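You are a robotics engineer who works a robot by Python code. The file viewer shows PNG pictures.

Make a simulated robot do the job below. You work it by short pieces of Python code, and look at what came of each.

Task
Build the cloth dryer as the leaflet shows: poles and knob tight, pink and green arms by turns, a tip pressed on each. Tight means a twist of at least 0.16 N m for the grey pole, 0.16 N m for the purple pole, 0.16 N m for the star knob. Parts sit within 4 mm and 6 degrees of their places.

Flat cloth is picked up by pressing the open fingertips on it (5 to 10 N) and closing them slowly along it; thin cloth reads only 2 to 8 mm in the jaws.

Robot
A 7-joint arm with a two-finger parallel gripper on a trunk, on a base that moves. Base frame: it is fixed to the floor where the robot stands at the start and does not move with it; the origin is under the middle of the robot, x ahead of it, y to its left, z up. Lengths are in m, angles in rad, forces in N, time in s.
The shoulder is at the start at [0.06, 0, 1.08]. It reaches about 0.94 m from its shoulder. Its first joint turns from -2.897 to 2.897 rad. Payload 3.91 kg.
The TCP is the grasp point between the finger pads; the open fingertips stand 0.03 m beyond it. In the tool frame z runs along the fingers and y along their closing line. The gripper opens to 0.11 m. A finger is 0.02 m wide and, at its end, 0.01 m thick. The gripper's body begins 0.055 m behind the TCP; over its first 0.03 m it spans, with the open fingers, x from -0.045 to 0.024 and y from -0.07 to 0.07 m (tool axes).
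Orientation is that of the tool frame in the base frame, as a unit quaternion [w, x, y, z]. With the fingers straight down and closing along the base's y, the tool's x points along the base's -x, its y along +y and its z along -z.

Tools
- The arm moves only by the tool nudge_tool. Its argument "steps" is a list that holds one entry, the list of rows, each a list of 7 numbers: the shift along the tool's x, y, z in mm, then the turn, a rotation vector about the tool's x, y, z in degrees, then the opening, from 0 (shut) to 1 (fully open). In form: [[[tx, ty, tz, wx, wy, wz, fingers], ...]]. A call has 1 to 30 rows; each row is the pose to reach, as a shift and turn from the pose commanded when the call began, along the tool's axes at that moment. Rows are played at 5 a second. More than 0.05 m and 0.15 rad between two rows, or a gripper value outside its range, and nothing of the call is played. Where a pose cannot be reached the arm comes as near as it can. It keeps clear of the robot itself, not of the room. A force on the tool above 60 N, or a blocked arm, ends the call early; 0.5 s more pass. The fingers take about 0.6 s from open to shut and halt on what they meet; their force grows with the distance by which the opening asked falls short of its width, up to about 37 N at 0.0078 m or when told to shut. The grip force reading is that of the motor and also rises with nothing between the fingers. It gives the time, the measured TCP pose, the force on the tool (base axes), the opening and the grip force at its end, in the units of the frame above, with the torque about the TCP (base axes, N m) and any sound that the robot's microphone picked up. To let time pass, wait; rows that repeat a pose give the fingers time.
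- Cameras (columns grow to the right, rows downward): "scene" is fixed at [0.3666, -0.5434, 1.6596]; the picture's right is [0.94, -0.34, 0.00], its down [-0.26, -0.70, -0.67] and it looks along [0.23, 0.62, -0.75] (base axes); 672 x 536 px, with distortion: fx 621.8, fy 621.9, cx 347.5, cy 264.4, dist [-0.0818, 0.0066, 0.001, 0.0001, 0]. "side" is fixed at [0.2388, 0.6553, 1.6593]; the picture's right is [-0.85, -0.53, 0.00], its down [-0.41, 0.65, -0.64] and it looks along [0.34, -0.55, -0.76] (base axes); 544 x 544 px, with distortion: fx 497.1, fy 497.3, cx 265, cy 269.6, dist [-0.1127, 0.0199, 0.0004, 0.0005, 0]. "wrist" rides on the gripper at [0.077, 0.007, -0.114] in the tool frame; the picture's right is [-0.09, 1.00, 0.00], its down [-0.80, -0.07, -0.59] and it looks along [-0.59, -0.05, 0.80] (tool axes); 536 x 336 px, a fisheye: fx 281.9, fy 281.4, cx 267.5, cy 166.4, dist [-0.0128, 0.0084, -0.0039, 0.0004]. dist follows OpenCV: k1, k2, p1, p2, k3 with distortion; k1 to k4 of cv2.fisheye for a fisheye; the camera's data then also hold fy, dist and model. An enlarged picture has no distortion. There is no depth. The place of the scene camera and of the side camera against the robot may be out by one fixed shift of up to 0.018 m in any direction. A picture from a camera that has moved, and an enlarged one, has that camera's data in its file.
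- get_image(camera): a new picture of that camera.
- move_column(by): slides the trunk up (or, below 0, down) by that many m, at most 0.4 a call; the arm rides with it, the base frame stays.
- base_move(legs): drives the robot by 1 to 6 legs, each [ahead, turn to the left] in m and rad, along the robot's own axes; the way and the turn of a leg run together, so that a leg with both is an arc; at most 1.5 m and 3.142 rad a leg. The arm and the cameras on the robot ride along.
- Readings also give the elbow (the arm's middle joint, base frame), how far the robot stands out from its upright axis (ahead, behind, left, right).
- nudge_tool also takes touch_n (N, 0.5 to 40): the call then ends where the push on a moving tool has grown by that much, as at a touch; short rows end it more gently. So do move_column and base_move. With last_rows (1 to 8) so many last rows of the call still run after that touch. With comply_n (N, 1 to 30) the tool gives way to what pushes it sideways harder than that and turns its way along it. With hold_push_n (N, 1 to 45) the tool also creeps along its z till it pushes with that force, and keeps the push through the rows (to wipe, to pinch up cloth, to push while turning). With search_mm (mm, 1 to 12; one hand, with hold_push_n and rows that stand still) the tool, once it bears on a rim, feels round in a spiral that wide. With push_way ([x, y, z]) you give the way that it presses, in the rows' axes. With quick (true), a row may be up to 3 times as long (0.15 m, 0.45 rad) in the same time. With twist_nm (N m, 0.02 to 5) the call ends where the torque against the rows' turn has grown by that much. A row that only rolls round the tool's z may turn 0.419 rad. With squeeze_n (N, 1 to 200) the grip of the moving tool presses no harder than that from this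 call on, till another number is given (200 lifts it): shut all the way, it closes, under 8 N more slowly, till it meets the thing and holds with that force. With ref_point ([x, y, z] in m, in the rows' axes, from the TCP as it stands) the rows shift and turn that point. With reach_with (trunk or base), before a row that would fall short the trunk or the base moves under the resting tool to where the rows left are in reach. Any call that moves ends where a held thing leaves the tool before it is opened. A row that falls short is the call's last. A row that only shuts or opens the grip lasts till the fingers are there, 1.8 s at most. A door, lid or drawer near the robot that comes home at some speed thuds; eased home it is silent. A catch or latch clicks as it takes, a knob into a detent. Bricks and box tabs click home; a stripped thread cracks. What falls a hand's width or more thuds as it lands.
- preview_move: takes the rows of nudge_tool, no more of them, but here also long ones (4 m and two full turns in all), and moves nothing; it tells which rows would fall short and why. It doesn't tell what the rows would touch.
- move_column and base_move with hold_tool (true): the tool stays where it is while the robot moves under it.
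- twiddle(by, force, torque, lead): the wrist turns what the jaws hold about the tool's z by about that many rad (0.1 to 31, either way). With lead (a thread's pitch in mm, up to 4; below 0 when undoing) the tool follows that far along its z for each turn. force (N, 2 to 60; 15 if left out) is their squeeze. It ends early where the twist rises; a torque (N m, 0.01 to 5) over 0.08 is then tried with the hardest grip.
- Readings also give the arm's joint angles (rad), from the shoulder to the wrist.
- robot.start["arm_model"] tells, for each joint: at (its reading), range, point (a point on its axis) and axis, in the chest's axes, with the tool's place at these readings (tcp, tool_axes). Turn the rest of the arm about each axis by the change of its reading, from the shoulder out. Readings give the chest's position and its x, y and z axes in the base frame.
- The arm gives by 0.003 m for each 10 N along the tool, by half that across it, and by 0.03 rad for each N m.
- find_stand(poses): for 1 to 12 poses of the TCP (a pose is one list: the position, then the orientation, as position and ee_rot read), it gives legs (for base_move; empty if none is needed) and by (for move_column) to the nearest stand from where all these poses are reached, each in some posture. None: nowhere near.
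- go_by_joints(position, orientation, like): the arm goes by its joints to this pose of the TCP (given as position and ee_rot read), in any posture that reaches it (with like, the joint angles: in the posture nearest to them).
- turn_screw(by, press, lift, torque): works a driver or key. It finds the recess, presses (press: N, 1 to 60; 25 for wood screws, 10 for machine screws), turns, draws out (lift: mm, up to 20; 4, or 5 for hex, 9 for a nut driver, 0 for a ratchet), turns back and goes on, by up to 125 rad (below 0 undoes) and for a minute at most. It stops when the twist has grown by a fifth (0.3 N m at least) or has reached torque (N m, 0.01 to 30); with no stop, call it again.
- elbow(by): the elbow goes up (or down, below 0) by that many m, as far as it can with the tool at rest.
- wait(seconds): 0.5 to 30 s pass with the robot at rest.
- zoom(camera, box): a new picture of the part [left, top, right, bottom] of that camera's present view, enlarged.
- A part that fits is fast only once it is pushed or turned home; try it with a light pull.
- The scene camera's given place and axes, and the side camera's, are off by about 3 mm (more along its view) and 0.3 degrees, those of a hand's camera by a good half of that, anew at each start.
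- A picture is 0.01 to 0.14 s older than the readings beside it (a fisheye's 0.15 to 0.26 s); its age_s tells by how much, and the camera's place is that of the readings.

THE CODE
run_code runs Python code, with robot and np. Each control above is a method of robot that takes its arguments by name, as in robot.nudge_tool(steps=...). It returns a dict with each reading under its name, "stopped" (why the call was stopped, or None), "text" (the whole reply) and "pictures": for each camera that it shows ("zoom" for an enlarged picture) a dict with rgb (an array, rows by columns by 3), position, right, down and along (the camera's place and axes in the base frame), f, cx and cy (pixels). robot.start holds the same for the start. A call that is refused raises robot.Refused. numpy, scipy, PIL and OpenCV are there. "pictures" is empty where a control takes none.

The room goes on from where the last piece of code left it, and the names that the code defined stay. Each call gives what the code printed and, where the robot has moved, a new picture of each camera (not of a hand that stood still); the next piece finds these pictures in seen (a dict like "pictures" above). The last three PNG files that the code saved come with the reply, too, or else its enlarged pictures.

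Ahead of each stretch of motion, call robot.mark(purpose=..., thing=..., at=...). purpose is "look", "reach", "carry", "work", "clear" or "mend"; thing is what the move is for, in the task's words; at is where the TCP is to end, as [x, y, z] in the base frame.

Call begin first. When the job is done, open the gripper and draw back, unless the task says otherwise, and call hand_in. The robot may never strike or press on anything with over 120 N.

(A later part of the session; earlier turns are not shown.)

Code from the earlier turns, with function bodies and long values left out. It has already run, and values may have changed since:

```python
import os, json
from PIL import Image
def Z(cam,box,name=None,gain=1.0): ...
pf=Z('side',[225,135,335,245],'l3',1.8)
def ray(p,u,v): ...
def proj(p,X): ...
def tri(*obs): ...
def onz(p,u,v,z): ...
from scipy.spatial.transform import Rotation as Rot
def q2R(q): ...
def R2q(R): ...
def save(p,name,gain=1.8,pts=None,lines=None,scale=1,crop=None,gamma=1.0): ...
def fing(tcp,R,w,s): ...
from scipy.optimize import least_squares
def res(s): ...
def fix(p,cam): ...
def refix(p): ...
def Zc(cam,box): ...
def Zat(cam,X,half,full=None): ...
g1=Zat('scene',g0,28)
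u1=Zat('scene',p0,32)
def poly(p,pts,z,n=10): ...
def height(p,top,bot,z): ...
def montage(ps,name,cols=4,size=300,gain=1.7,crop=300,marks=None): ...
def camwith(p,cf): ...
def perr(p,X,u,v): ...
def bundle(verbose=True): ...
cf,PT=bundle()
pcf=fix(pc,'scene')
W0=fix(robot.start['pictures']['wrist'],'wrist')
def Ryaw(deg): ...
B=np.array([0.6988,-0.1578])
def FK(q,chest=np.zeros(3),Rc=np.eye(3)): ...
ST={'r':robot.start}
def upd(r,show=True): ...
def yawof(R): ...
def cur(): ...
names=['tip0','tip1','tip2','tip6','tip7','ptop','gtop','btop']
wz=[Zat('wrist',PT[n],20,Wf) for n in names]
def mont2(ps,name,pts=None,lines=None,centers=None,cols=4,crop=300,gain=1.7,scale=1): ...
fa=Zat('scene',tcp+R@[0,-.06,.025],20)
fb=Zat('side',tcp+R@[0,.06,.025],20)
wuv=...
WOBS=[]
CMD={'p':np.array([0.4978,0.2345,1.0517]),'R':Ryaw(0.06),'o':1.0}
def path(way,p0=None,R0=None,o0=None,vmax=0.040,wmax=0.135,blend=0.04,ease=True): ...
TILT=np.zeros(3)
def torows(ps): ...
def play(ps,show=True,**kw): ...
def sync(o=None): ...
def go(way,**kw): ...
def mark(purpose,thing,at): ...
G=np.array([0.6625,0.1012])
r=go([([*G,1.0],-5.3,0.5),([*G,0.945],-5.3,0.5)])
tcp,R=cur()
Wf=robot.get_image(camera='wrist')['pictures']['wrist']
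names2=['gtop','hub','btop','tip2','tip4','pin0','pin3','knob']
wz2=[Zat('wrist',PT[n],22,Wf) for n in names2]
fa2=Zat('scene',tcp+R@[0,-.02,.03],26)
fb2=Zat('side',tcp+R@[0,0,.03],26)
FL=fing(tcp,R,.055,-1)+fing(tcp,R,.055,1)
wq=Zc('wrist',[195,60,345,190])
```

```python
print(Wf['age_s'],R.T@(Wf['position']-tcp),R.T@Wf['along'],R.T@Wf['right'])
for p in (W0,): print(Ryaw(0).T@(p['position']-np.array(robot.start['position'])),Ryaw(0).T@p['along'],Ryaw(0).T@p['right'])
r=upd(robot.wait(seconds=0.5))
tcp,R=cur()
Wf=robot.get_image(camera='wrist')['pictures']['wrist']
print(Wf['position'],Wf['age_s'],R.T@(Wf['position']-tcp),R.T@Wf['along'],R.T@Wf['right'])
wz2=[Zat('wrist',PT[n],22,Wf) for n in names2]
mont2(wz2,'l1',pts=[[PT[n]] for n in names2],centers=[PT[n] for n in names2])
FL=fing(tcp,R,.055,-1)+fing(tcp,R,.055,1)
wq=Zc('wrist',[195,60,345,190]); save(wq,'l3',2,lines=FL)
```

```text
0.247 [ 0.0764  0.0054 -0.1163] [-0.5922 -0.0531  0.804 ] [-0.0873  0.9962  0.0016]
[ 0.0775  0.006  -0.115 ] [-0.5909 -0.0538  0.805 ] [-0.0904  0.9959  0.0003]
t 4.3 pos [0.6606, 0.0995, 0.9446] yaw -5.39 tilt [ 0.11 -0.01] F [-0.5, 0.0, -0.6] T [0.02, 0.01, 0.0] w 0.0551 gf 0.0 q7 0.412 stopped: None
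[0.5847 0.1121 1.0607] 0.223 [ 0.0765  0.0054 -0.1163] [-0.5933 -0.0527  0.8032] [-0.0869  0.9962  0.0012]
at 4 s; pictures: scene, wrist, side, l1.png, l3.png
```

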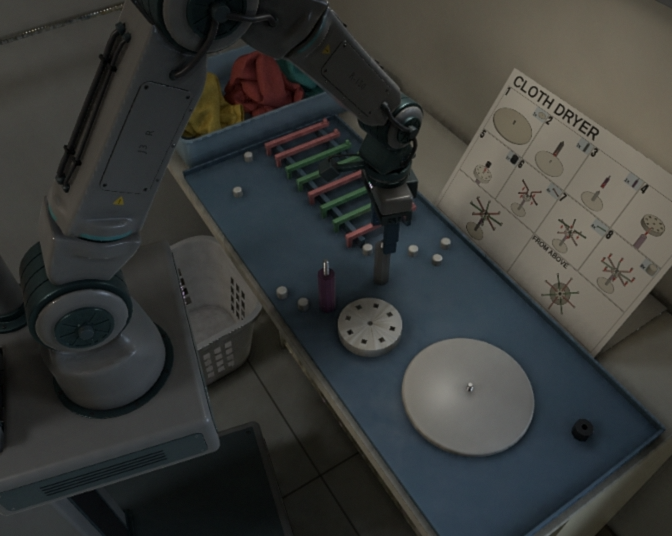

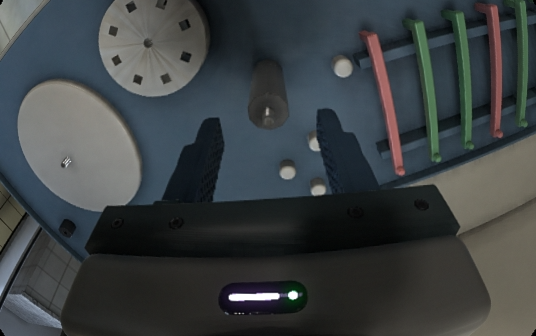

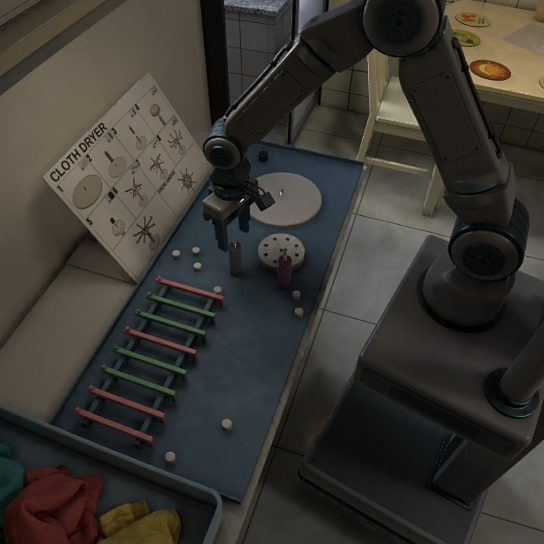

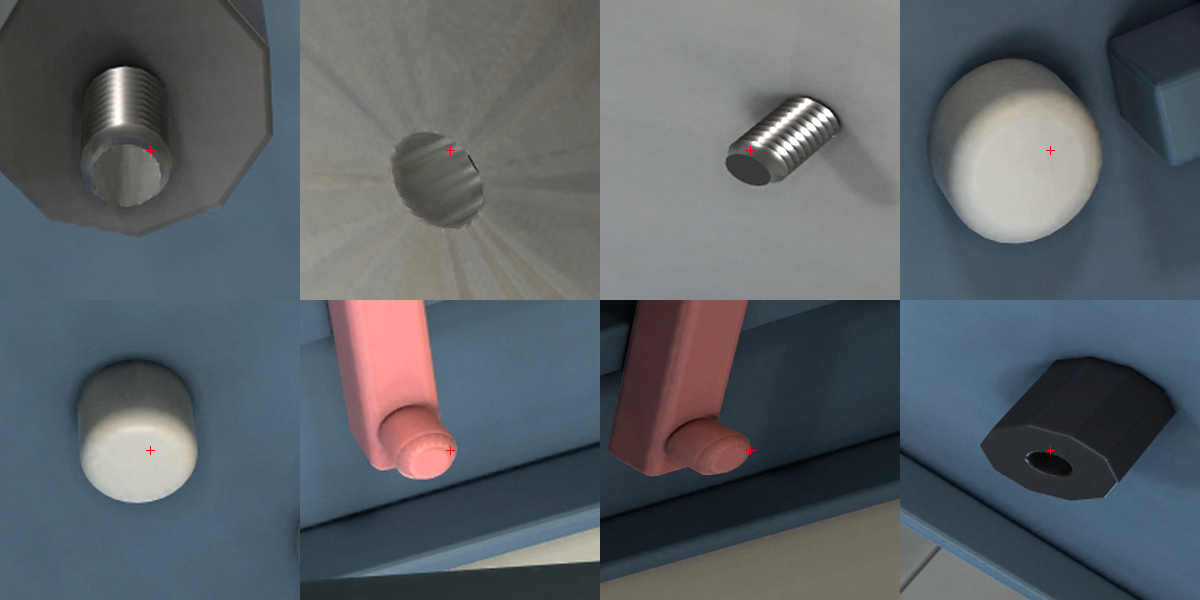

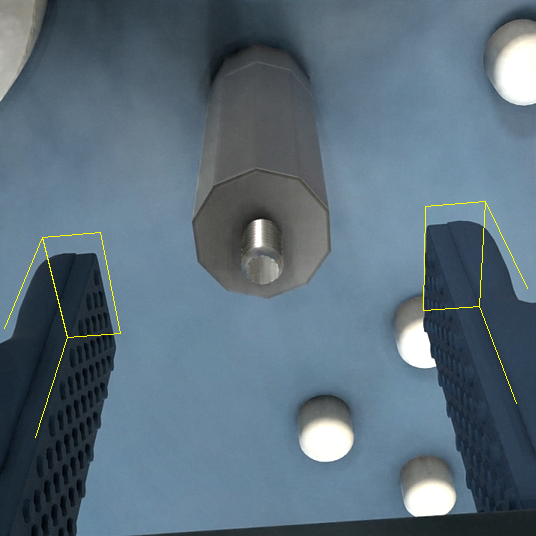

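```python
w2uv={'gtop':(126,176),'hub':(138,180),'btop':(148,169),'tip2':(120,176),'tip4':(139,162),'pin0':(126,160),'pin3':(123,154),'knob':(149,163)}
def pnp(obs,ref):
    def cam(x,p):
        q=dict(p); Rc=Rot.from_rotvec(x[3:]).as_matrix(); q['position']=np.array(p['position'])+x[:3]
        for k in ('right','down','along'): q[k]=Rc@np.array(p[k])
        return q
    r=least_squares(lambda x:np.concatenate([perr(cam(x,p),X,u,v) for p,X,u,v in obs]+[x[3:]/0.005*0.2]),np.zeros(6),x_scale=1e-3)
    return r.x,r.fun,(lambda p:cam(r.x,p))
x2,f2,cam2=pnp([(p,PT[n],*(np.array(w2uv[n])+p['off'])) for p,n in zip(wz2,names2)],Wf)
print(x2,np.round(f2,2))
x1,f1,cam1=pnp([(p,PT[n],u,v) for n,p,u,v in WOBS],None); print(x1,np.round(f1,2))
fl=Zc('wrist',[190,110,245,165]); fr=Zc('wrist',[298,100,353,155])
mont2([fl,fr],'l1',cols=2,crop=536,gain=4)
```

```text
[-0.0022  0.0022  0.0008  0.0035  0.0004 -0.0026] [ 0.01  0.15 -0.14 -0.13 -0.08 -0.04 -0.66  0.12  0.43  0.08 -0.11  0.03  0.41 -0.12 -0.15 -0.    0.14  0.01 -0.1 ]
[-0.0021  0.0006  0.0006 -0.0007 -0.0014 -0.0035] [ 0.41  0.43  0.17  0.03  0.16  0.08  0.63  0.1  -0.22 -0.2  -0.12 -0.07 -0.3  -0.12 -0.03 -0.06 -0.14]
at 4 s; pictures: l1.png
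```

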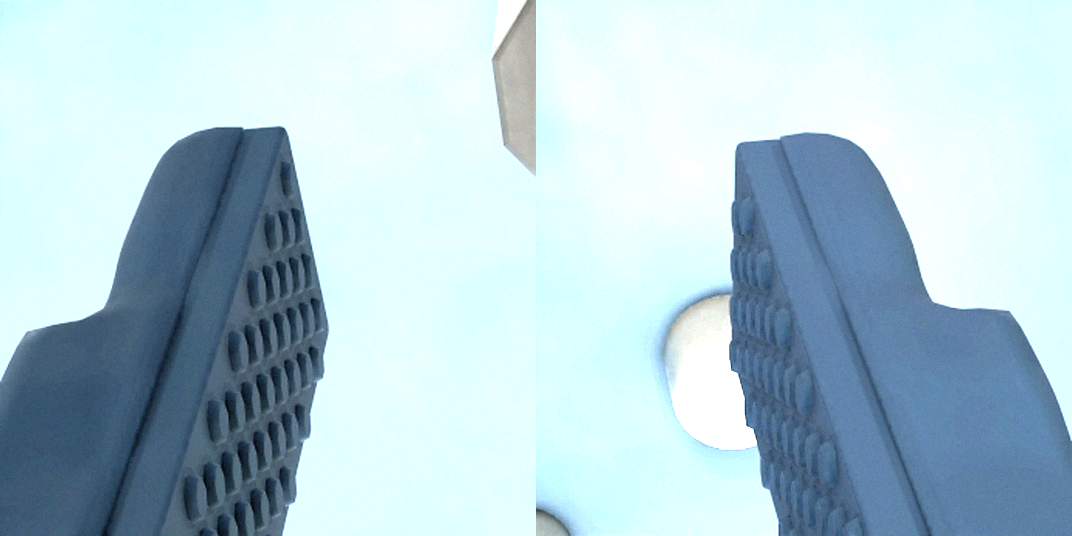

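```python
flc,frc=cam2(fl),cam2(fr)
Rt=Rot.from_rotvec(x2[3:]).as_matrix()@R
for hw in (0.0275,0.028,0.0285):
    def res(x):
        T=x[:3];a=x[3]
        return np.r_[perr(flc,T+Rt@[a,-hw,.03],287,126),perr(flc,T+Rt@[-a,-hw,.03],329,328),perr(frc,T+Rt@[a,hw,.03],200,142),perr(frc,T+Rt@[-a,hw,.03],194,338)*0.3]
    rr=least_squares(res,np.r_[tcp,.01],x_scale=1e-3); print(hw,rr.x,np.round(rr.fun,2), Rt.T@(flc['position']-rr.x[:3]))
print('read',tcp,'cmd',CMD['p'],'cam true',flc['position'])
# the same from the fixed cameras: pad corners in the side camera (far finger) 
print(onz(fb2,837-530+fb2['off'][0],163+fb2['off'][1],0.9146),onz(fb2,915-530+fb2['off'][0],206+fb2['off'][1],0.9146), tcp+R@[-.009,-.0275,.03], tcp+R@[.009,-.0275,.03])
```

```text
0.0275 [0.6591 0.1014 0.9495 0.0093] [ 0.06  0.11  0.02  0.11  0.04 -0.12  0.07 -0.37] [ 0.0773  0.0058 -0.1121]
0.028 [0.6605 0.1012 0.947  0.0095] [ 0.06  0.11  0.02  0.11  0.04 -0.12  0.07 -0.38] [ 0.0787  0.0059 -0.1147]
0.0285 [0.6619 0.1009 0.9444 0.0097] [ 0.06  0.11  0.02  0.12  0.04 -0.12  0.07 -0.38] [ 0.0801  0.0061 -0.1172]
read [0.6606 0.0995 0.9446] cmd [0.6625 0.1012 0.945 ] cam true [0.5825 0.1143 1.0615]
[0.6694 0.0712 0.9146] [0.6496 0.073  0.9146] [0.667  0.0713 0.9146] [0.6491 0.073  0.9146]
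at 4 s; pictures: none, as the robot has not moved
```

```python
def grip(o=0.0,n=1,**kw):
    return play([(CMD['p'].copy(),CMD['R'].copy(),o,CMD['yaw'])]*n,**kw)
def settle(show=False):
    return upd(robot.wait(seconds=0.5),show)
r=go([([0.663,0.101,0.882],-5.3,0.42)],vmax=0.025)
r=grip(0.0)
assert 0.02<r['grip_width']<0.03
mark('carry','grey pole',[0.6995,-0.157,0.919])
r=go([([0.663,0.101,0.96],None,0),([0.6995,-0.157,0.96],100,0),([0.6995,-0.157,0.919],100,0)],blend=0.035)
r=settle(True); print(r['joint angles'])
def look2(X,half=24,name='l1',crop=530,gain=2,pts=None,lines=None):
    a=Zat('scene',X,half); b=Zat('side',X,half*0.85)
    mont2([a,b],name,cols=2,crop=crop,gain=gain,pts=None if pts is None else [pts,pts],lines=None if lines is None else [lines,lines])
    return a,b
def circ(c,r,n=40,a0=0): 
    t=np.linspace(0,2*np.pi,n+1)+np.radians(a0); return np.c_[c[0]+r*np.cos(t),c[1]+r*np.sin(t),np.full(n+1,c[2])]
la,lb=look2([*B,0.845],lines=[circ([*B,0.8455],0.014,10,100)],pts=[PT['btop']])
```

```text
t 5.9 pos [0.6636, 0.0998, 0.8806] yaw -5.27 tilt [ 0.11 -0.01] F [-0.6, -0.5, 0.3] T [-0.05, 0.01, -0.01] w 0.046 gf 0.1 q7 0.433 stopped: None
  meas-cmd mm [ 0.6 -1.2 -1.4] rot deg [-0.01 -0.11  0.03]
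t 6.5 pos [0.6637, 0.0996, 0.8807] yaw -5.27 tilt [ 0.11 -0.12] F [-0.2, 1.0, 0.8] T [0.01, 0.01, 0.03] w 0.027 gf 37.0 q7 0.433 stopped: None
  meas-cmd mm [ 0.7 -1.4 -1.3] rot deg [-0.12 -0.11  0.03]
t 10.5 pos [0.6986, -0.1564, 0.9188] yaw 99.82 tilt [ 0.01 -0.16] F [0.3, 0.5, -1.1] T [-0.01, -0.01, 0.0] w 0.027 gf 36.9 q7 -1.655 stopped: None
  meas-cmd mm [-0.9  0.6 -0.2] rot deg [-0.16 -0.01 -0.18]
t 11.0 pos [0.6982, -0.1566, 0.9192] yaw 99.66 tilt [ 0.01 -0.16] F [0.6, 0.2, -1.1] T [0.01, 0.03, 0.04] w 0.027 gf 37.0 q7 -1.655 stopped: None
[0.716, 0.686, 0.538, 1.829, -0.494, 0.763, -1.655]
at 11 s; pictures: scene, wrist, side, l1.png
```

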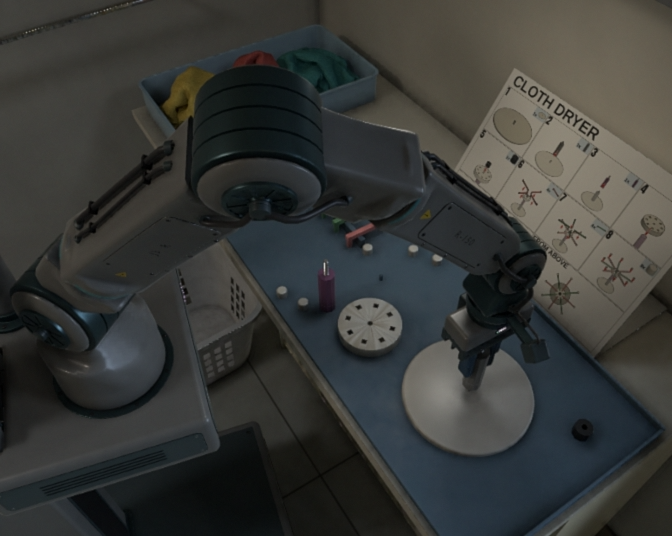

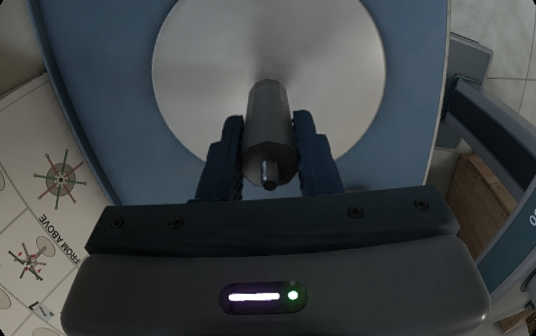

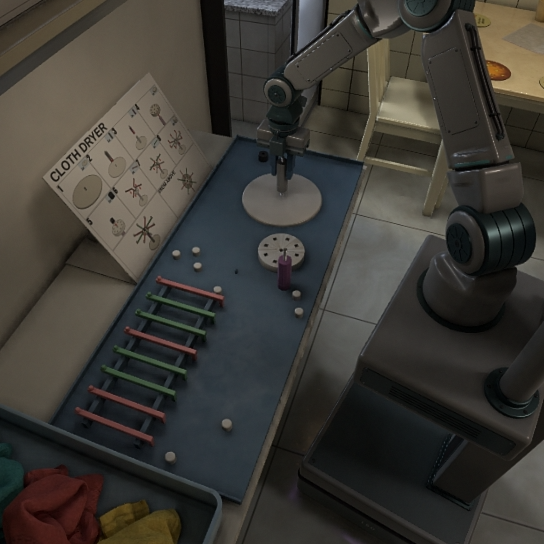

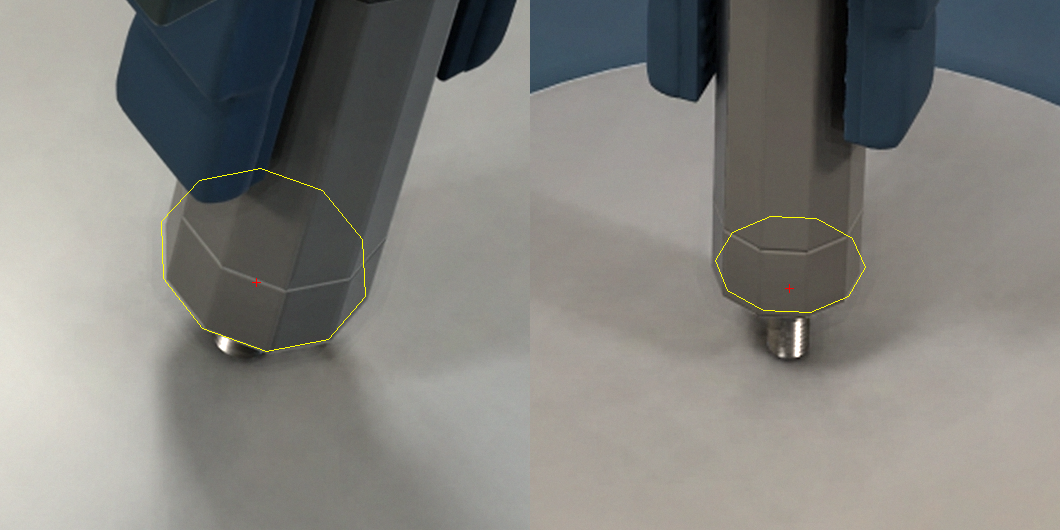

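```python
def fitpoly(obs,c0,a0,rad=0.01395,n=10):
    # obs: list of (p,u,v) corner pixels of a level regular polygon
    def verts(x): return circ(x[:3],rad,n,x[3])[:-1]
    x0=np.r_[c0,a0]
    ks=[]
    for p,u,v in obs: ks.append(int(np.argmin(np.linalg.norm(proj(p,verts(x0))-[u,v],axis=1))))
    r=least_squares(lambda x:np.concatenate([perr(p,verts(x)[k],u,v) for (p,u,v),k in zip(obs,ks)]),x0,x_scale=[1e-3]*3+[1])
    return r.x,np.abs(r.fun).max(),ks
def px(p,u,v,col=0,row=0,crop=530): return (p,u-col*crop+p['off'][0],v-row*crop+p['off'][1])
obs=[px(la,*x) for x in [(183,218),(222,267),(286,291),(350,279)]]+[px(lb,*x,1) for x in [(725,232),(761,250),(806,252),(846,237)]]
print(fitpoly(obs,[*B,0.8455+0.0157],100))
obs=[px(la,*x) for x in [(266,353),(331,342)]]+[px(lb,*x,1) for x in [(760,318),(805,319)]]
print(fitpoly(obs,[*B,0.8455],100))
z=Zat('scene',[0.662,0.1005,0.812],20); save(z,'l1',2.5,scale=0.6)
```

```text
(array([ 0.6997, -0.1574,  0.8598, 99.7161]), np.float64(0.23023079591572504), [2, 3, 4, 5, 9, 0, 1, 2])
(array([ 0.6996, -0.1574,  0.8438, 99.8139]), np.float64(0.21527627096195504), [4, 5, 0, 1])
at 11 s; pictures: l1.png
```

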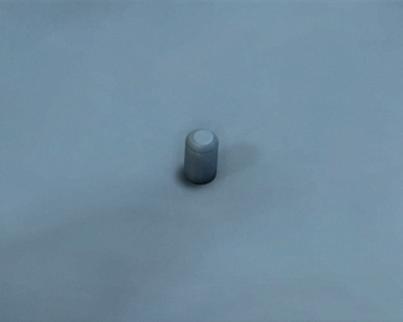

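```python
def line(d,n,o=None,dyaw=0,first=None):
    o=CMD['o'] if o is None else o; d=np.array(d,float); f=np.zeros(3) if first is None else np.array(first,float)
    return [(CMD['p']+f+d*(i+1)/n,Rot.from_euler('z',dyaw*(i+1)/n,degrees=True).as_matrix()@CMD['R'],o,CMD['yaw']+dyaw*(i+1)/n) for i in range(n)]
mark('work','grey pole',CMD['p']+[-.0008,-.0004,-.007])
z0=ST['r']['position'][2]
r=play(line([0,0,-.011],11,first=[-.0008,-.0004,0]),touch_n=4)
print((z0-r['position'][2])*1000)
la,lb=look2([*B,0.845],lines=[circ([*B,0.838],0.014,10,100)],pts=[PT['btop']])
```

```text
t 13.2 pos [0.6985, -0.1581, 0.914] yaw 99.66 tilt [ 0.1  -0.24] F [0.2, 0.6, 0.9] T [0.02, -0.01, -0.03] w 0.027 gf 37.0 q7 -1.655 stopped: stopped in row 9: the force on the tool changed by as much as was asked; the commanded pose now lies on the row's line, as far along as the tool got
time_s: 13.2
position: [0.6985, -0.1581, 0.914]
ee_rot: [0.001, 0.764, -0.645, 0.002]
force: [0.2, 0.6, 0.9]
torque: [0.02, -0.01, -0.03]
grip_width: 0.027
grip_force: 37.0
joint angles: [0.716, 0.693, 0.532, 1.833, -0.499, 0.752, -1.655]
elbow: [0.4319, -0.1592, 1.3525]
joints allow a turn about the tool's z of: [5.934, -1.745]
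trunk travel left (down, up): [-0.525, 0.085]
robot x, y, heading: [0.1574, 0.0011, 0.002]
stands out: [0.598, 0.25, 0.258, 0.258]
chest position: [0.1585, 0.0004, 1.0801]
chest axes: [[1.0, -0.002, 0.0], [0.002, 1.0, 0.0], [0.0, 0.0, 1.0]]
stopped in row 9: the force on the tool changed by as much as was asked; the commanded pose now lies on the row's line, as far along as the tool got
5.199999999999982
at 13 s; pictures: scene, wrist, side, l1.png
```

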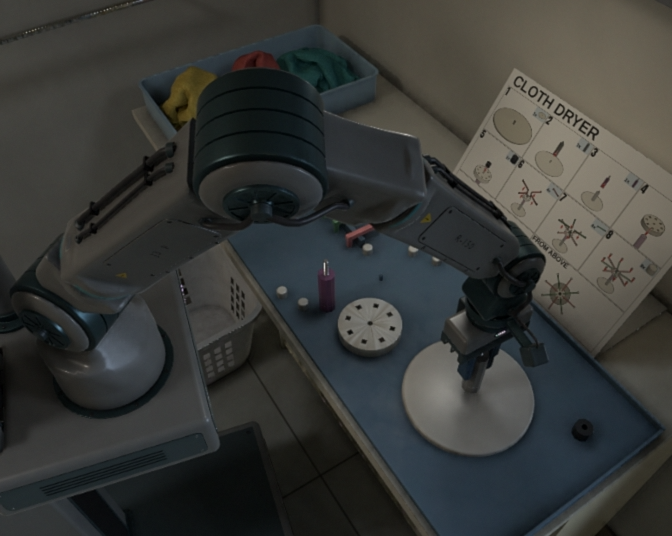

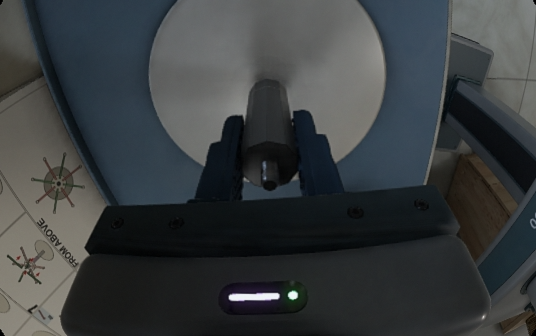

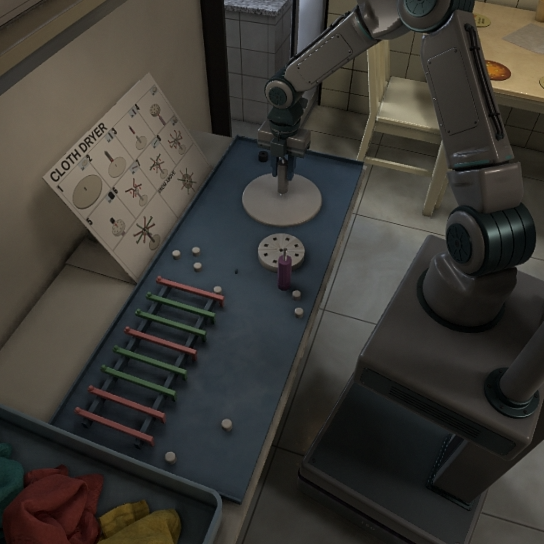

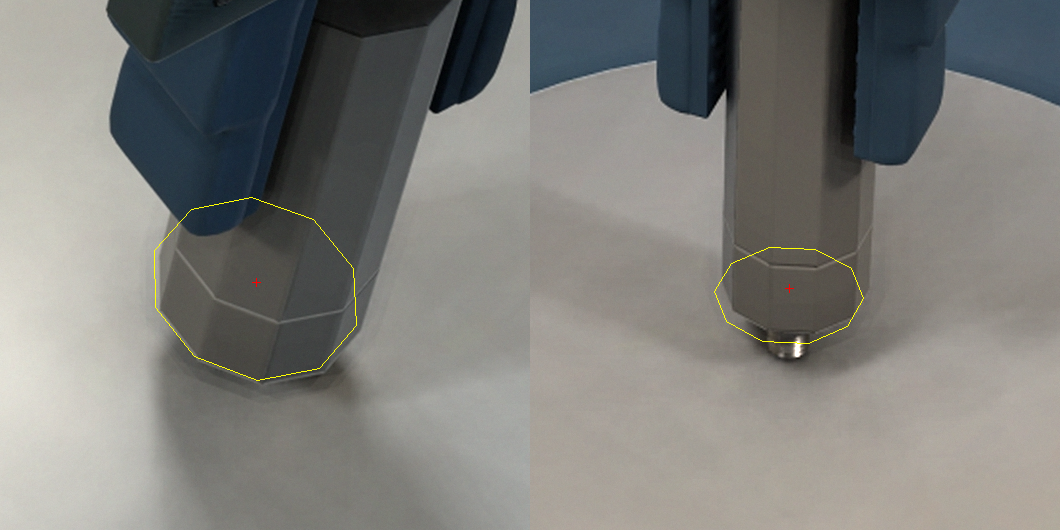

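```python
obs=[px(la,*x) for x in [(176,249),(215,299),(279,323),(343,311)]]+[px(lb,*x,1) for x in [(735,247),(771,265),(816,267),(856,252)]]
print(fitpoly(obs,[*B,0.839+0.0157],100))
Wf=robot.get_image(camera='wrist')['pictures']['wrist']
def camtcp(W=None):
    W=W or robot.get_image(camera='wrist')['pictures']['wrist']
    Cn=np.array([[-0.0885,0.9961,0.0005],[-0.8016,-0.0715,-0.5934],[-0.5921,-0.0532,0.8041]])
    M=np.array([W['right'],W['down'],W['along']]); U,_,Vt=np.linalg.svd(M.T@Cn); Rw=U@Vt
    return np.array(W['position'])-Rw@[0.077,0.006,-0.115],Rw
p,Rw=camtcp(); print(p,yawof(Rw),np.degrees(Rw[:2,2]))
```

```text
(array([ 0.6984, -0.1593,  0.8554, 99.5129]), np.float64(0.2241442952148025), [2, 3, 4, 5, 9, 0, 1, 2])
[ 0.695  -0.157   0.9151] 99.82668863644305 [ 0.0084 -0.0557]
at 13 s; pictures: none, as the robot has not moved
```

```python
r=play(line([0.0004,0.0014,0],4),hold_push_n=4); print(r['text'].split('\n')[-1]); sync()
la,lb=look2([*B,0.845],lines=[circ([*B,0.838],0.014,10,100)],pts=[PT['btop']])
```

```text
t 14.5 pos [0.6981, -0.157, 0.9098] yaw 99.66 tilt [ 0.01 -0.16] F [0.1, 0.1, -0.6] T [0.0, 0.0, 0.02] w 0.027 gf 36.6 q7 -1.649 stopped: None
  meas-cmd mm [-0.8 -0.3 -4.2] rot deg [ 0.07  0.09 -0.  ]
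chest axes: [[1.0, -0.002, -0.0001], [0.002, 1.0, 0.0], [0.0001, 0.0, 1.0]]
at 14 s; pictures: scene, wrist, side, l1.png
```

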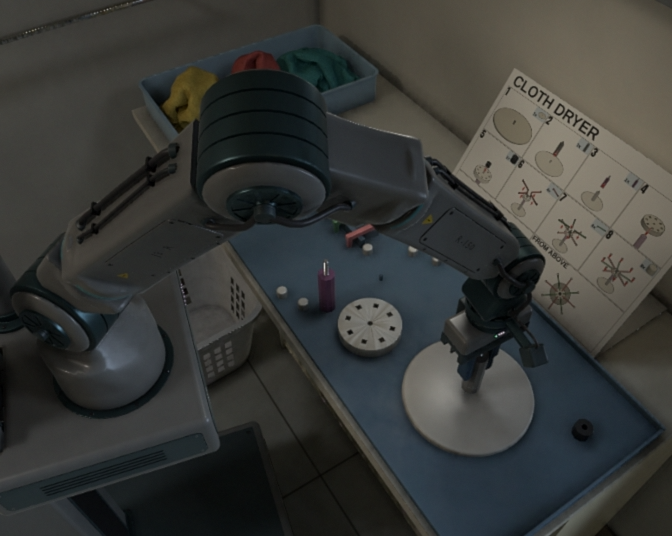

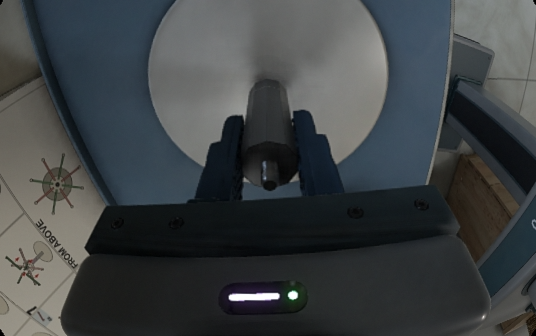

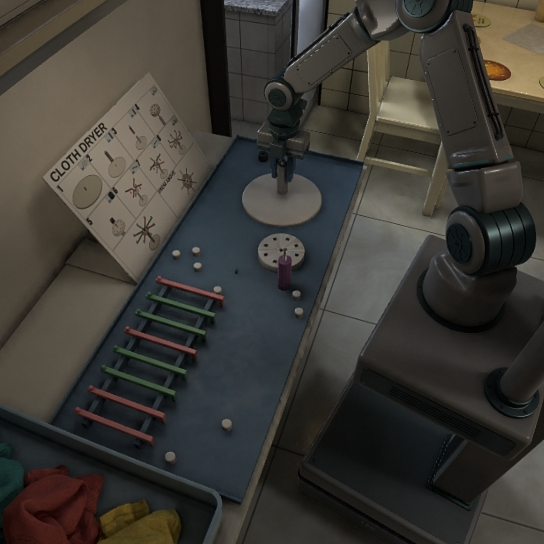

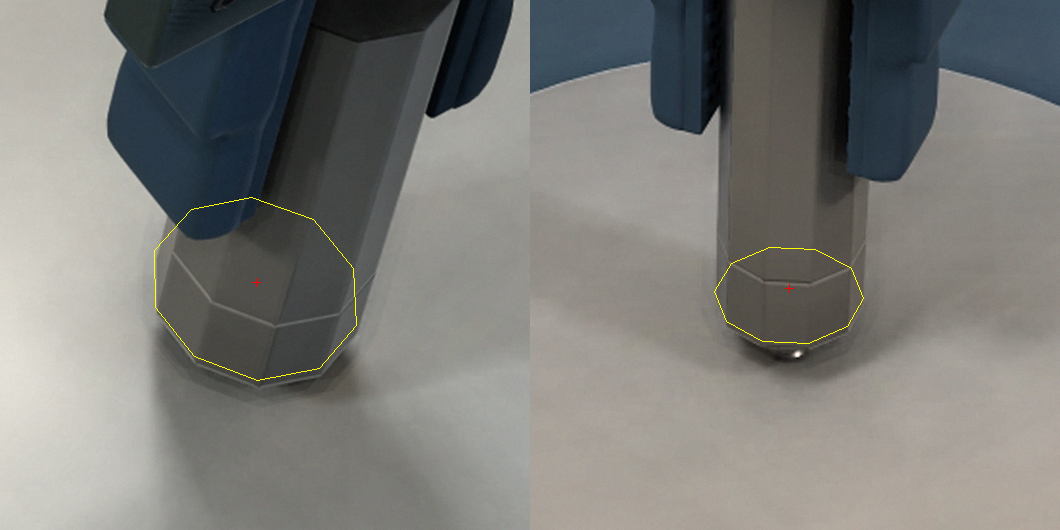

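```python
def roll(deg,step=22,o=0.0,**kw):
    n=int(np.ceil(abs(deg)/step))
    rows=[[0,0,0,0,0,float(deg*(i+1)/n),o] for i in range(n)]
    q0=ST['r']['joint angles'][6]
    r=upd(robot.nudge_tool(steps=[rows],**kw))
    CMD['yaw']-=np.degrees(r['joint angles'][6]-q0); sync(o)
    return r
def extra(r): return [l for l in r['text'].split('\n') if not l.startswith(('time_s','position','ee_rot','force:','torque:','grip_','elbow','trunk travel','robot x','stands out','chest'))]
r=roll(252,hold_push_n=6,twist_nm=0.3); print(extra(r))
la,lb=look2([*B,0.845],lines=[circ([*B,0.835],0.014,10,CMD['yaw'])],pts=[PT['btop']])
```

```text
t 17.5 pos [0.6962, -0.1597, 0.905] yaw -152.59 tilt [-0.2  -0.17] F [-4.6, -4.3, 3.9] T [-0.04, 0.13, 0.03] w 0.027 gf 36.6 q7 1.89 stopped: None
['joint angles: [-0.122, 0.73, -0.588, 1.833, 0.564, 0.754, 1.89]', "joints allow a turn about the tool's z of: [1.571, -6.283]"]
at 17 s; pictures: scene, wrist, side, l1.png
```

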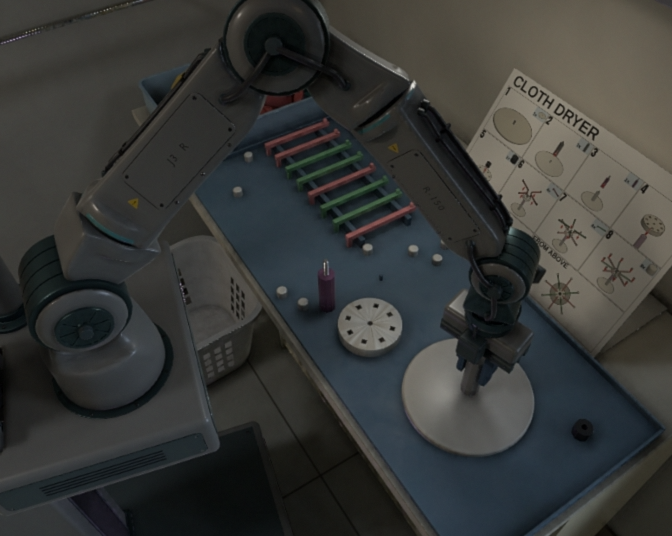

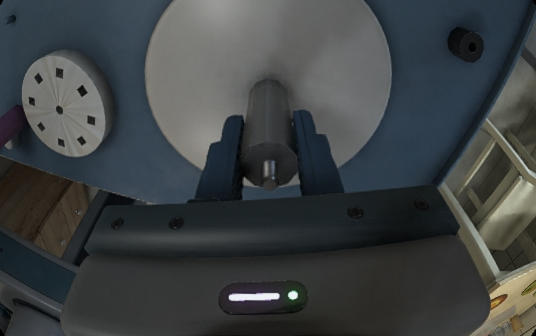

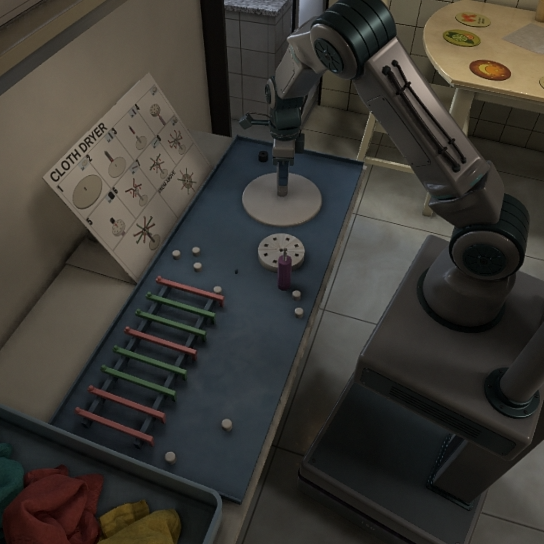

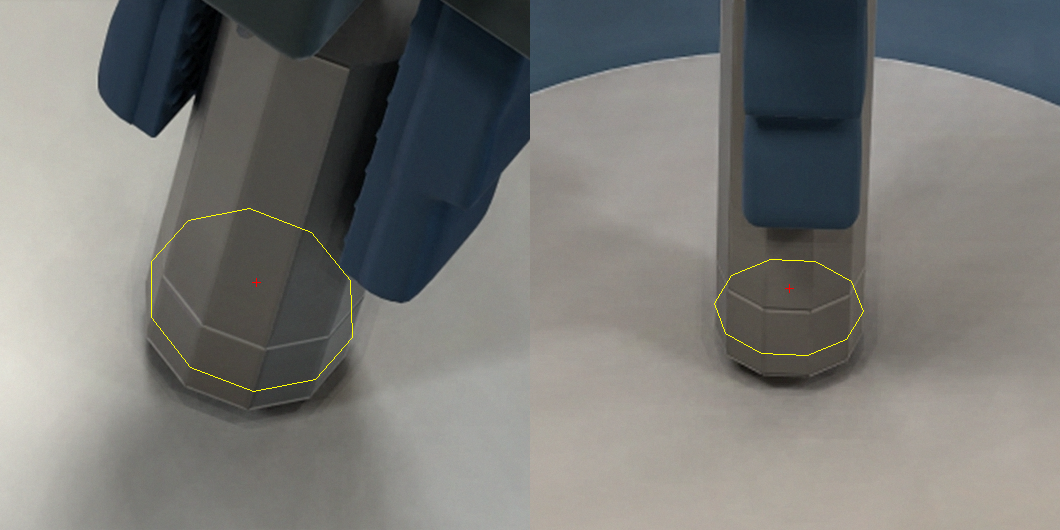

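```python
obs=[px(la,*x) for x in [(164,276),(202,325),(266,349),(330,337)]]+[px(lb,*x,1) for x in [(728,291),(765,309),(810,311),(850,296)]]
print(fitpoly(obs,[*B,0.830+0.0157],100))
from scipy.ndimage import map_coordinates,gaussian_filter
def rimfit(ps,c,rad,angs=None,w=0.004,fitz=False,sign=-1):
    # finds the silhouette of a level circle by the strongest radial brightness step
    obs=[]
    for p in ps:
        g=gaussian_filter(p['rgb'].astype(float),(0.7,0.7,0)); g=g[...,0]-0.6*g[...,2] if sign else g.mean(2)
        for a in np.radians(np.arange(0,360,5)):
            d=np.array([np.cos(a),np.sin(a),0]); rs=np.linspace(rad-w,rad+w,81)
            uv=proj(p,np.array(c)+rs[:,None]*d)
            if uv.min()<2 or uv[:,0].max()>g.shape[1]-3 or uv[:,1].max()>g.shape[0]-3: continue
            pr=map_coordinates(g,[uv[:,1],uv[:,0]],order=1); gr=-np.gradient(gaussian_filter(pr,1.5))
            k=np.argmax(gr)
            if 2<k<78 and gr[k]>0.25: obs.append((p,*uv[k]))
    P=np.array([onz(p,u,v,c[2])[:2] for p,u,v in obs])
    r=least_squares(lambda x:(np.linalg.norm(P-x[:2],axis=1)-x[2])*1000,[c[0],c[1],rad],loss='cauchy',f_scale=0.3,x_scale=1e-3)
    return r.x,len(P),np.median(np.abs(r.fun))
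refix(pcf); pff=fix(pf,'side')
nb1=Zc('scene',[390,325,610,470]); nb2=Zc('side',[225,135,335,245])
for a,b in ((pcf,nb1),(pff,nb2)):
    print(rimfit([a],[*B,0.82],0.101),rimfit([b],[*B,0.82],0.101))
Wf=robot.get_image(camera='wrist')['pictures']['wrist']
wq=Zc('wrist',[215,90,325,200]); save(wq,'l1',2.5)
```

```text
(array([  0.6988,  -0.1577,   0.8459, 100.2433]), np.float64(0.24221990207267946), [2, 3, 4, 5, 9, 0, 1, 2])
(array([ 0.6958, -0.1608,  0.1004]), 71, np.float64(0.549118008306787)) (array([ 0.6954, -0.1609,  0.1001]), 60, np.float64(0.36853192191607653))
(array([ 0.6966, -0.1533,  0.0993]), 48, np.float64(0.30186728309438554)) (array([ 0.6964, -0.1532,  0.0993]), 46, np.float64(0.23306611597428278))
at 17 s; pictures: l1.png
```

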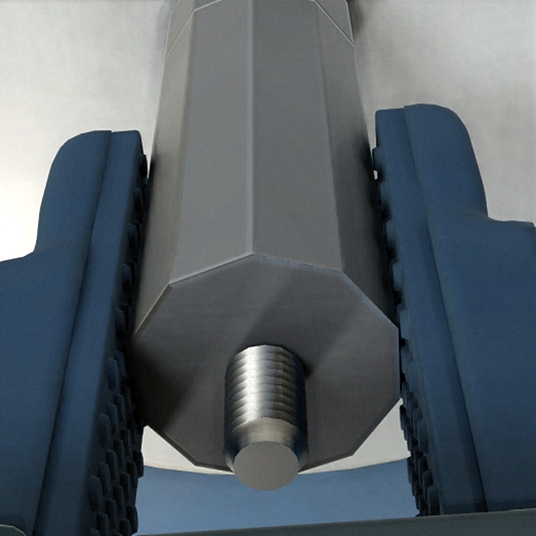

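```python
Cn=np.array([[-0.0885,0.9961,0.0005],[-0.8016,-0.0715,-0.5934],[-0.5921,-0.0532,0.8041]])
U,_,Vt=np.linalg.svd(Cn); Cn=U@Vt
CW=np.array([0.0787,0.0059,-0.1147])
def intool(p):
    q=dict(p); q.update(position=CW.copy(),right=Cn[0],down=Cn[1],along=Cn[2]); return q
def wtool(p,u,v,z): return onz(intool(p),u,v,z)
for z in (-0.021,-0.022,-0.023): print(wtool(wq,266,466,z)*1000)
for z in (-0.007,-0.008,-0.009): print(poly(intool(wq),[(170,284),(252,253),(341,269),(398,328),(400,400),(356,455),(195,466),(142,418),(130,340)],z))
mark('work','grey pole',CMD['p'])
r=grip(0.33); r=settle(True)
wq=Zc('wrist',[215,90,325,200]); save(wq,'l1',2.5)
```

```text
[ -0.8663  -0.2125 -21.    ]
[ -0.0171  -0.1473 -22.    ]
[  0.832   -0.0821 -23.    ]
(array([-0.0006, -0.0001]), np.float64(0.014264774255175354), np.float64(0.1909678093430755))
(array([ 0.0002, -0.    ]), np.float64(0.014132325097745688), np.float64(0.19096780934308516))
(array([0.0009, 0.0001]), np.float64(0.013999875940316011), np.float64(0.19096780934308305))
t 18.4 pos [0.6977, -0.1574, 0.9049] yaw -152.46 tilt [-0.2  -0.17] F [0.6, -0.1, 0.4] T [0.01, -0.01, -0.01] w 0.0358 gf 0.1 q7 1.888 stopped: None
  meas-cmd mm [ 1.5  2.3 -0.1] rot deg [0.   0.   0.14]
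t 18.9 pos [0.6974, -0.1578, 0.9047] yaw -152.46 tilt [-0.2  -0.17] F [-1.1, -0.8, 0.0] T [-0.02, 0.01, 0.0] w 0.0358 gf 0.1 q7 1.887 stopped: None
at 19 s; pictures: scene, wrist, side, l1.png
```

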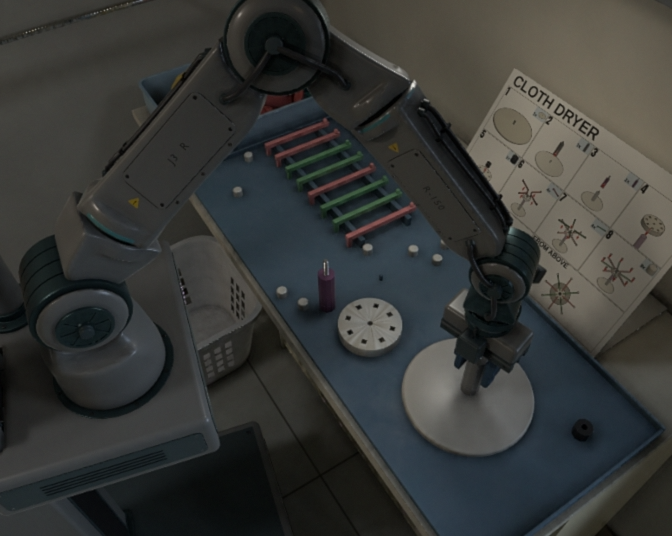

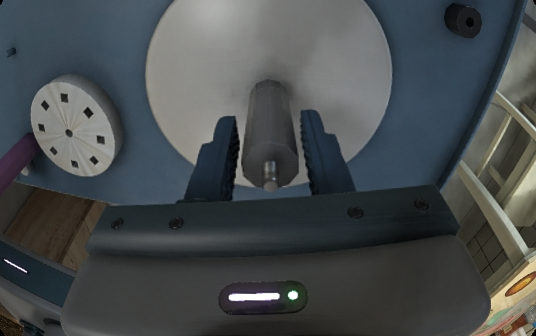

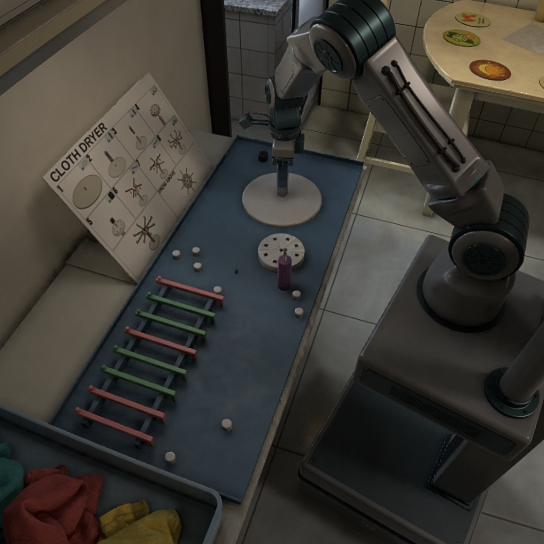

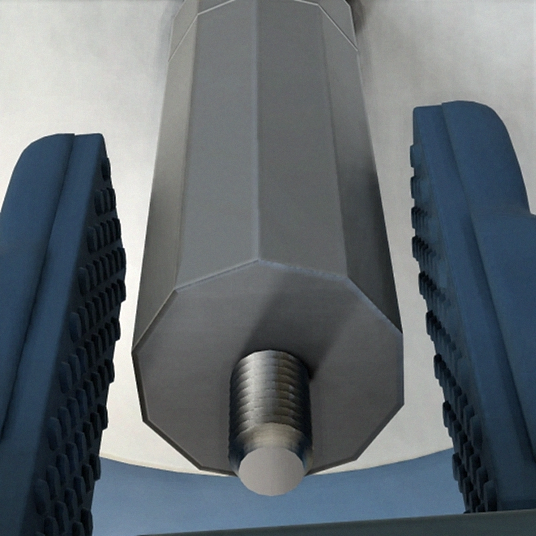

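```python
r=upd(robot.twiddle(by=25,force=15,torque=0.24,lead=1.25)); print(extra(r)); sync(r['grip_width']/0.11)
la,lb=look2([*B,0.845],lines=[circ([*B,0.8258],0.014,10,CMD['yaw'])],pts=[PT['btop']])
```

```text
t 84.9 pos [0.6987, -0.1579, 0.9005] yaw 136.93 tilt [-0.06  0.15] F [0.3, -0.1, 0.4] T [-0.04, -0.02, -0.01] w 0.0425 gf 0.1 q7 2.899 stopped: None
['mean force: [-0.2, -0.22, -0.18]', 'joint angles: [-0.312, 0.864, -0.88, 1.833, 0.864, 0.883, 2.899]', 'fingers rolled: 20.071', 'strokes: 7']
at 85 s; pictures: scene, wrist, side, l1.png
```

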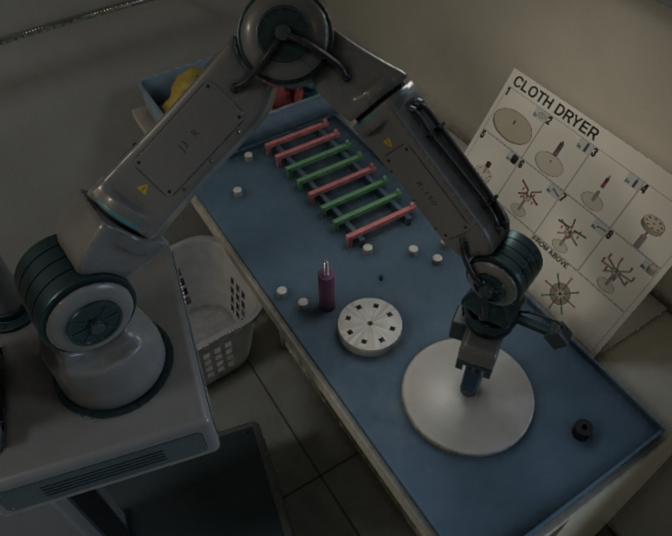

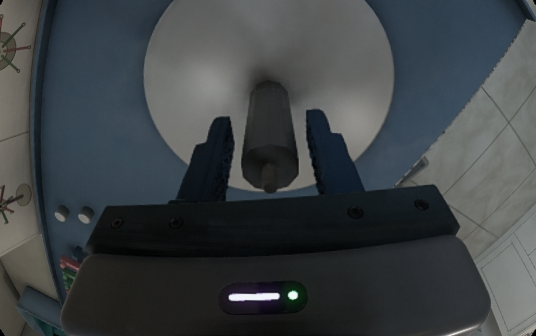

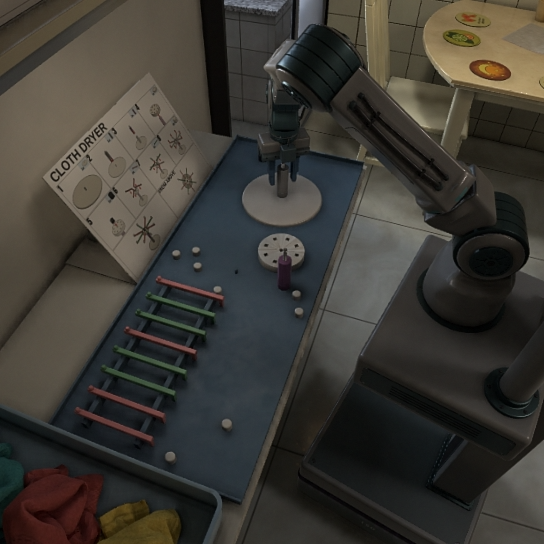

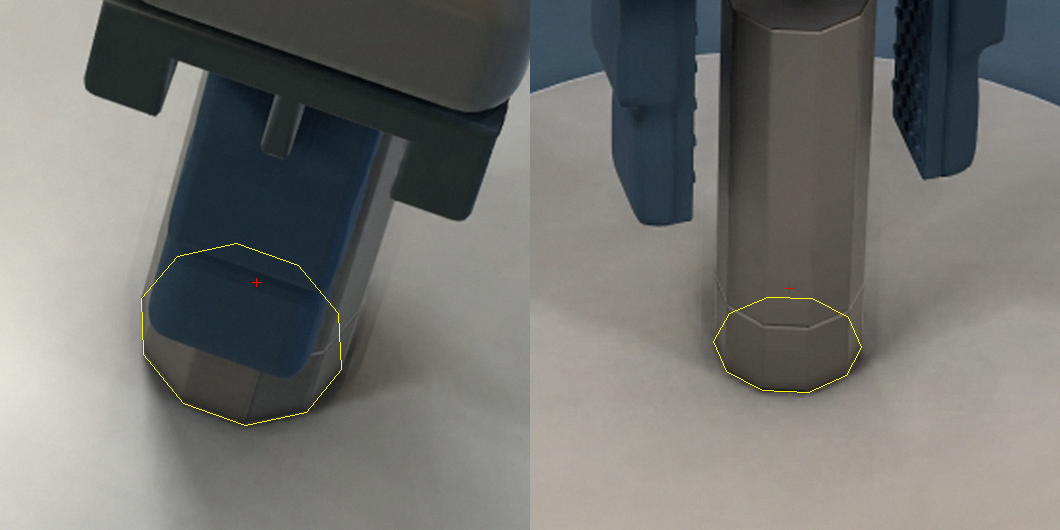

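```python
print(r['text']); print([k for k in r])
obs=[px(la,*x) for x in [(323,353)]]+[px(lb,*x,1) for x in [(727,307),(763,325),(808,327),(848,312)]]
print(fitpoly(obs,[*B,0.8258+0.016],100))
```

```text
time_s: 84.9
position: [0.6987, -0.1579, 0.9005]
ee_rot: [-0.001, 0.93, -0.367, -0.001]
force: [0.3, -0.1, 0.4]
mean force: [-0.2, -0.22, -0.18]
torque: [-0.04, -0.02, -0.01]
grip_width: 0.0425
grip_force: 0.1
joint angles: [-0.312, 0.864, -0.88, 1.833, 0.864, 0.883, 2.899]
elbow: [0.5157, 0.064, 1.3078]
trunk travel left (down, up): [-0.525, 0.085]
robot x, y, heading: [0.1574, 0.0011, 0.002]
stands out: [0.616, 0.25, 0.258, 0.258]
chest position: [0.1585, -0.0014, 1.0817]
chest axes: [[1.0, -0.0019, -0.0001], [0.0019, 1.0, -0.0001], [0.0001, 0.0001, 1.0]]
fingers rolled: 20.071
strokes: 7
['stopped', 'text', 'time_s', 'position', 'ee_rot', 'force', 'mean force', 'torque', 'grip_width', 'grip_force', 'joint angles', 'elbow', 'trunk travel left (down, up)', 'robot x, y, heading', 'stands out', 'chest position', 'chest axes', 'fingers rolled', 'strokes', 'pictures']
(array([ 0.6989, -0.1577,  0.8418, 99.5346]), np.float64(0.23294995634876145), [5, 9, 0, 1, 2])
at 85 s; pictures: none, as the robot has not moved
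```

```python
r=upd(robot.twiddle(by=9,force=15,torque=0.24,lead=1.25)); print(extra(r)); sync(r['grip_width']/0.11)
la,lb=look2([*B,0.845],lines=[circ([*B,0.8258],0.014,10,CMD['yaw'])],pts=[PT['btop']])
```

```text
t 117.1 pos [0.6982, -0.1597, 0.9001] yaw -60.41 tilt [0.06 0.1 ] F [-0.4, -0.1, 0.2] T [0.02, -0.01, 0.0] w 0.0425 gf 0.0 q7 0.548 stopped: the twist at the wrist rose to the torque asked for
['mean force: [0.01, 0.1, 0.03]', 'joint angles: [0.145, 0.667, -0.229, 1.829, 0.23, 0.674, 0.548]', 'fingers rolled: 3.386', 'strokes: 4', 'stopped: the twist at the wrist rose to the torque asked for']
at 117 s; pictures: scene, wrist, side, l1.png
```

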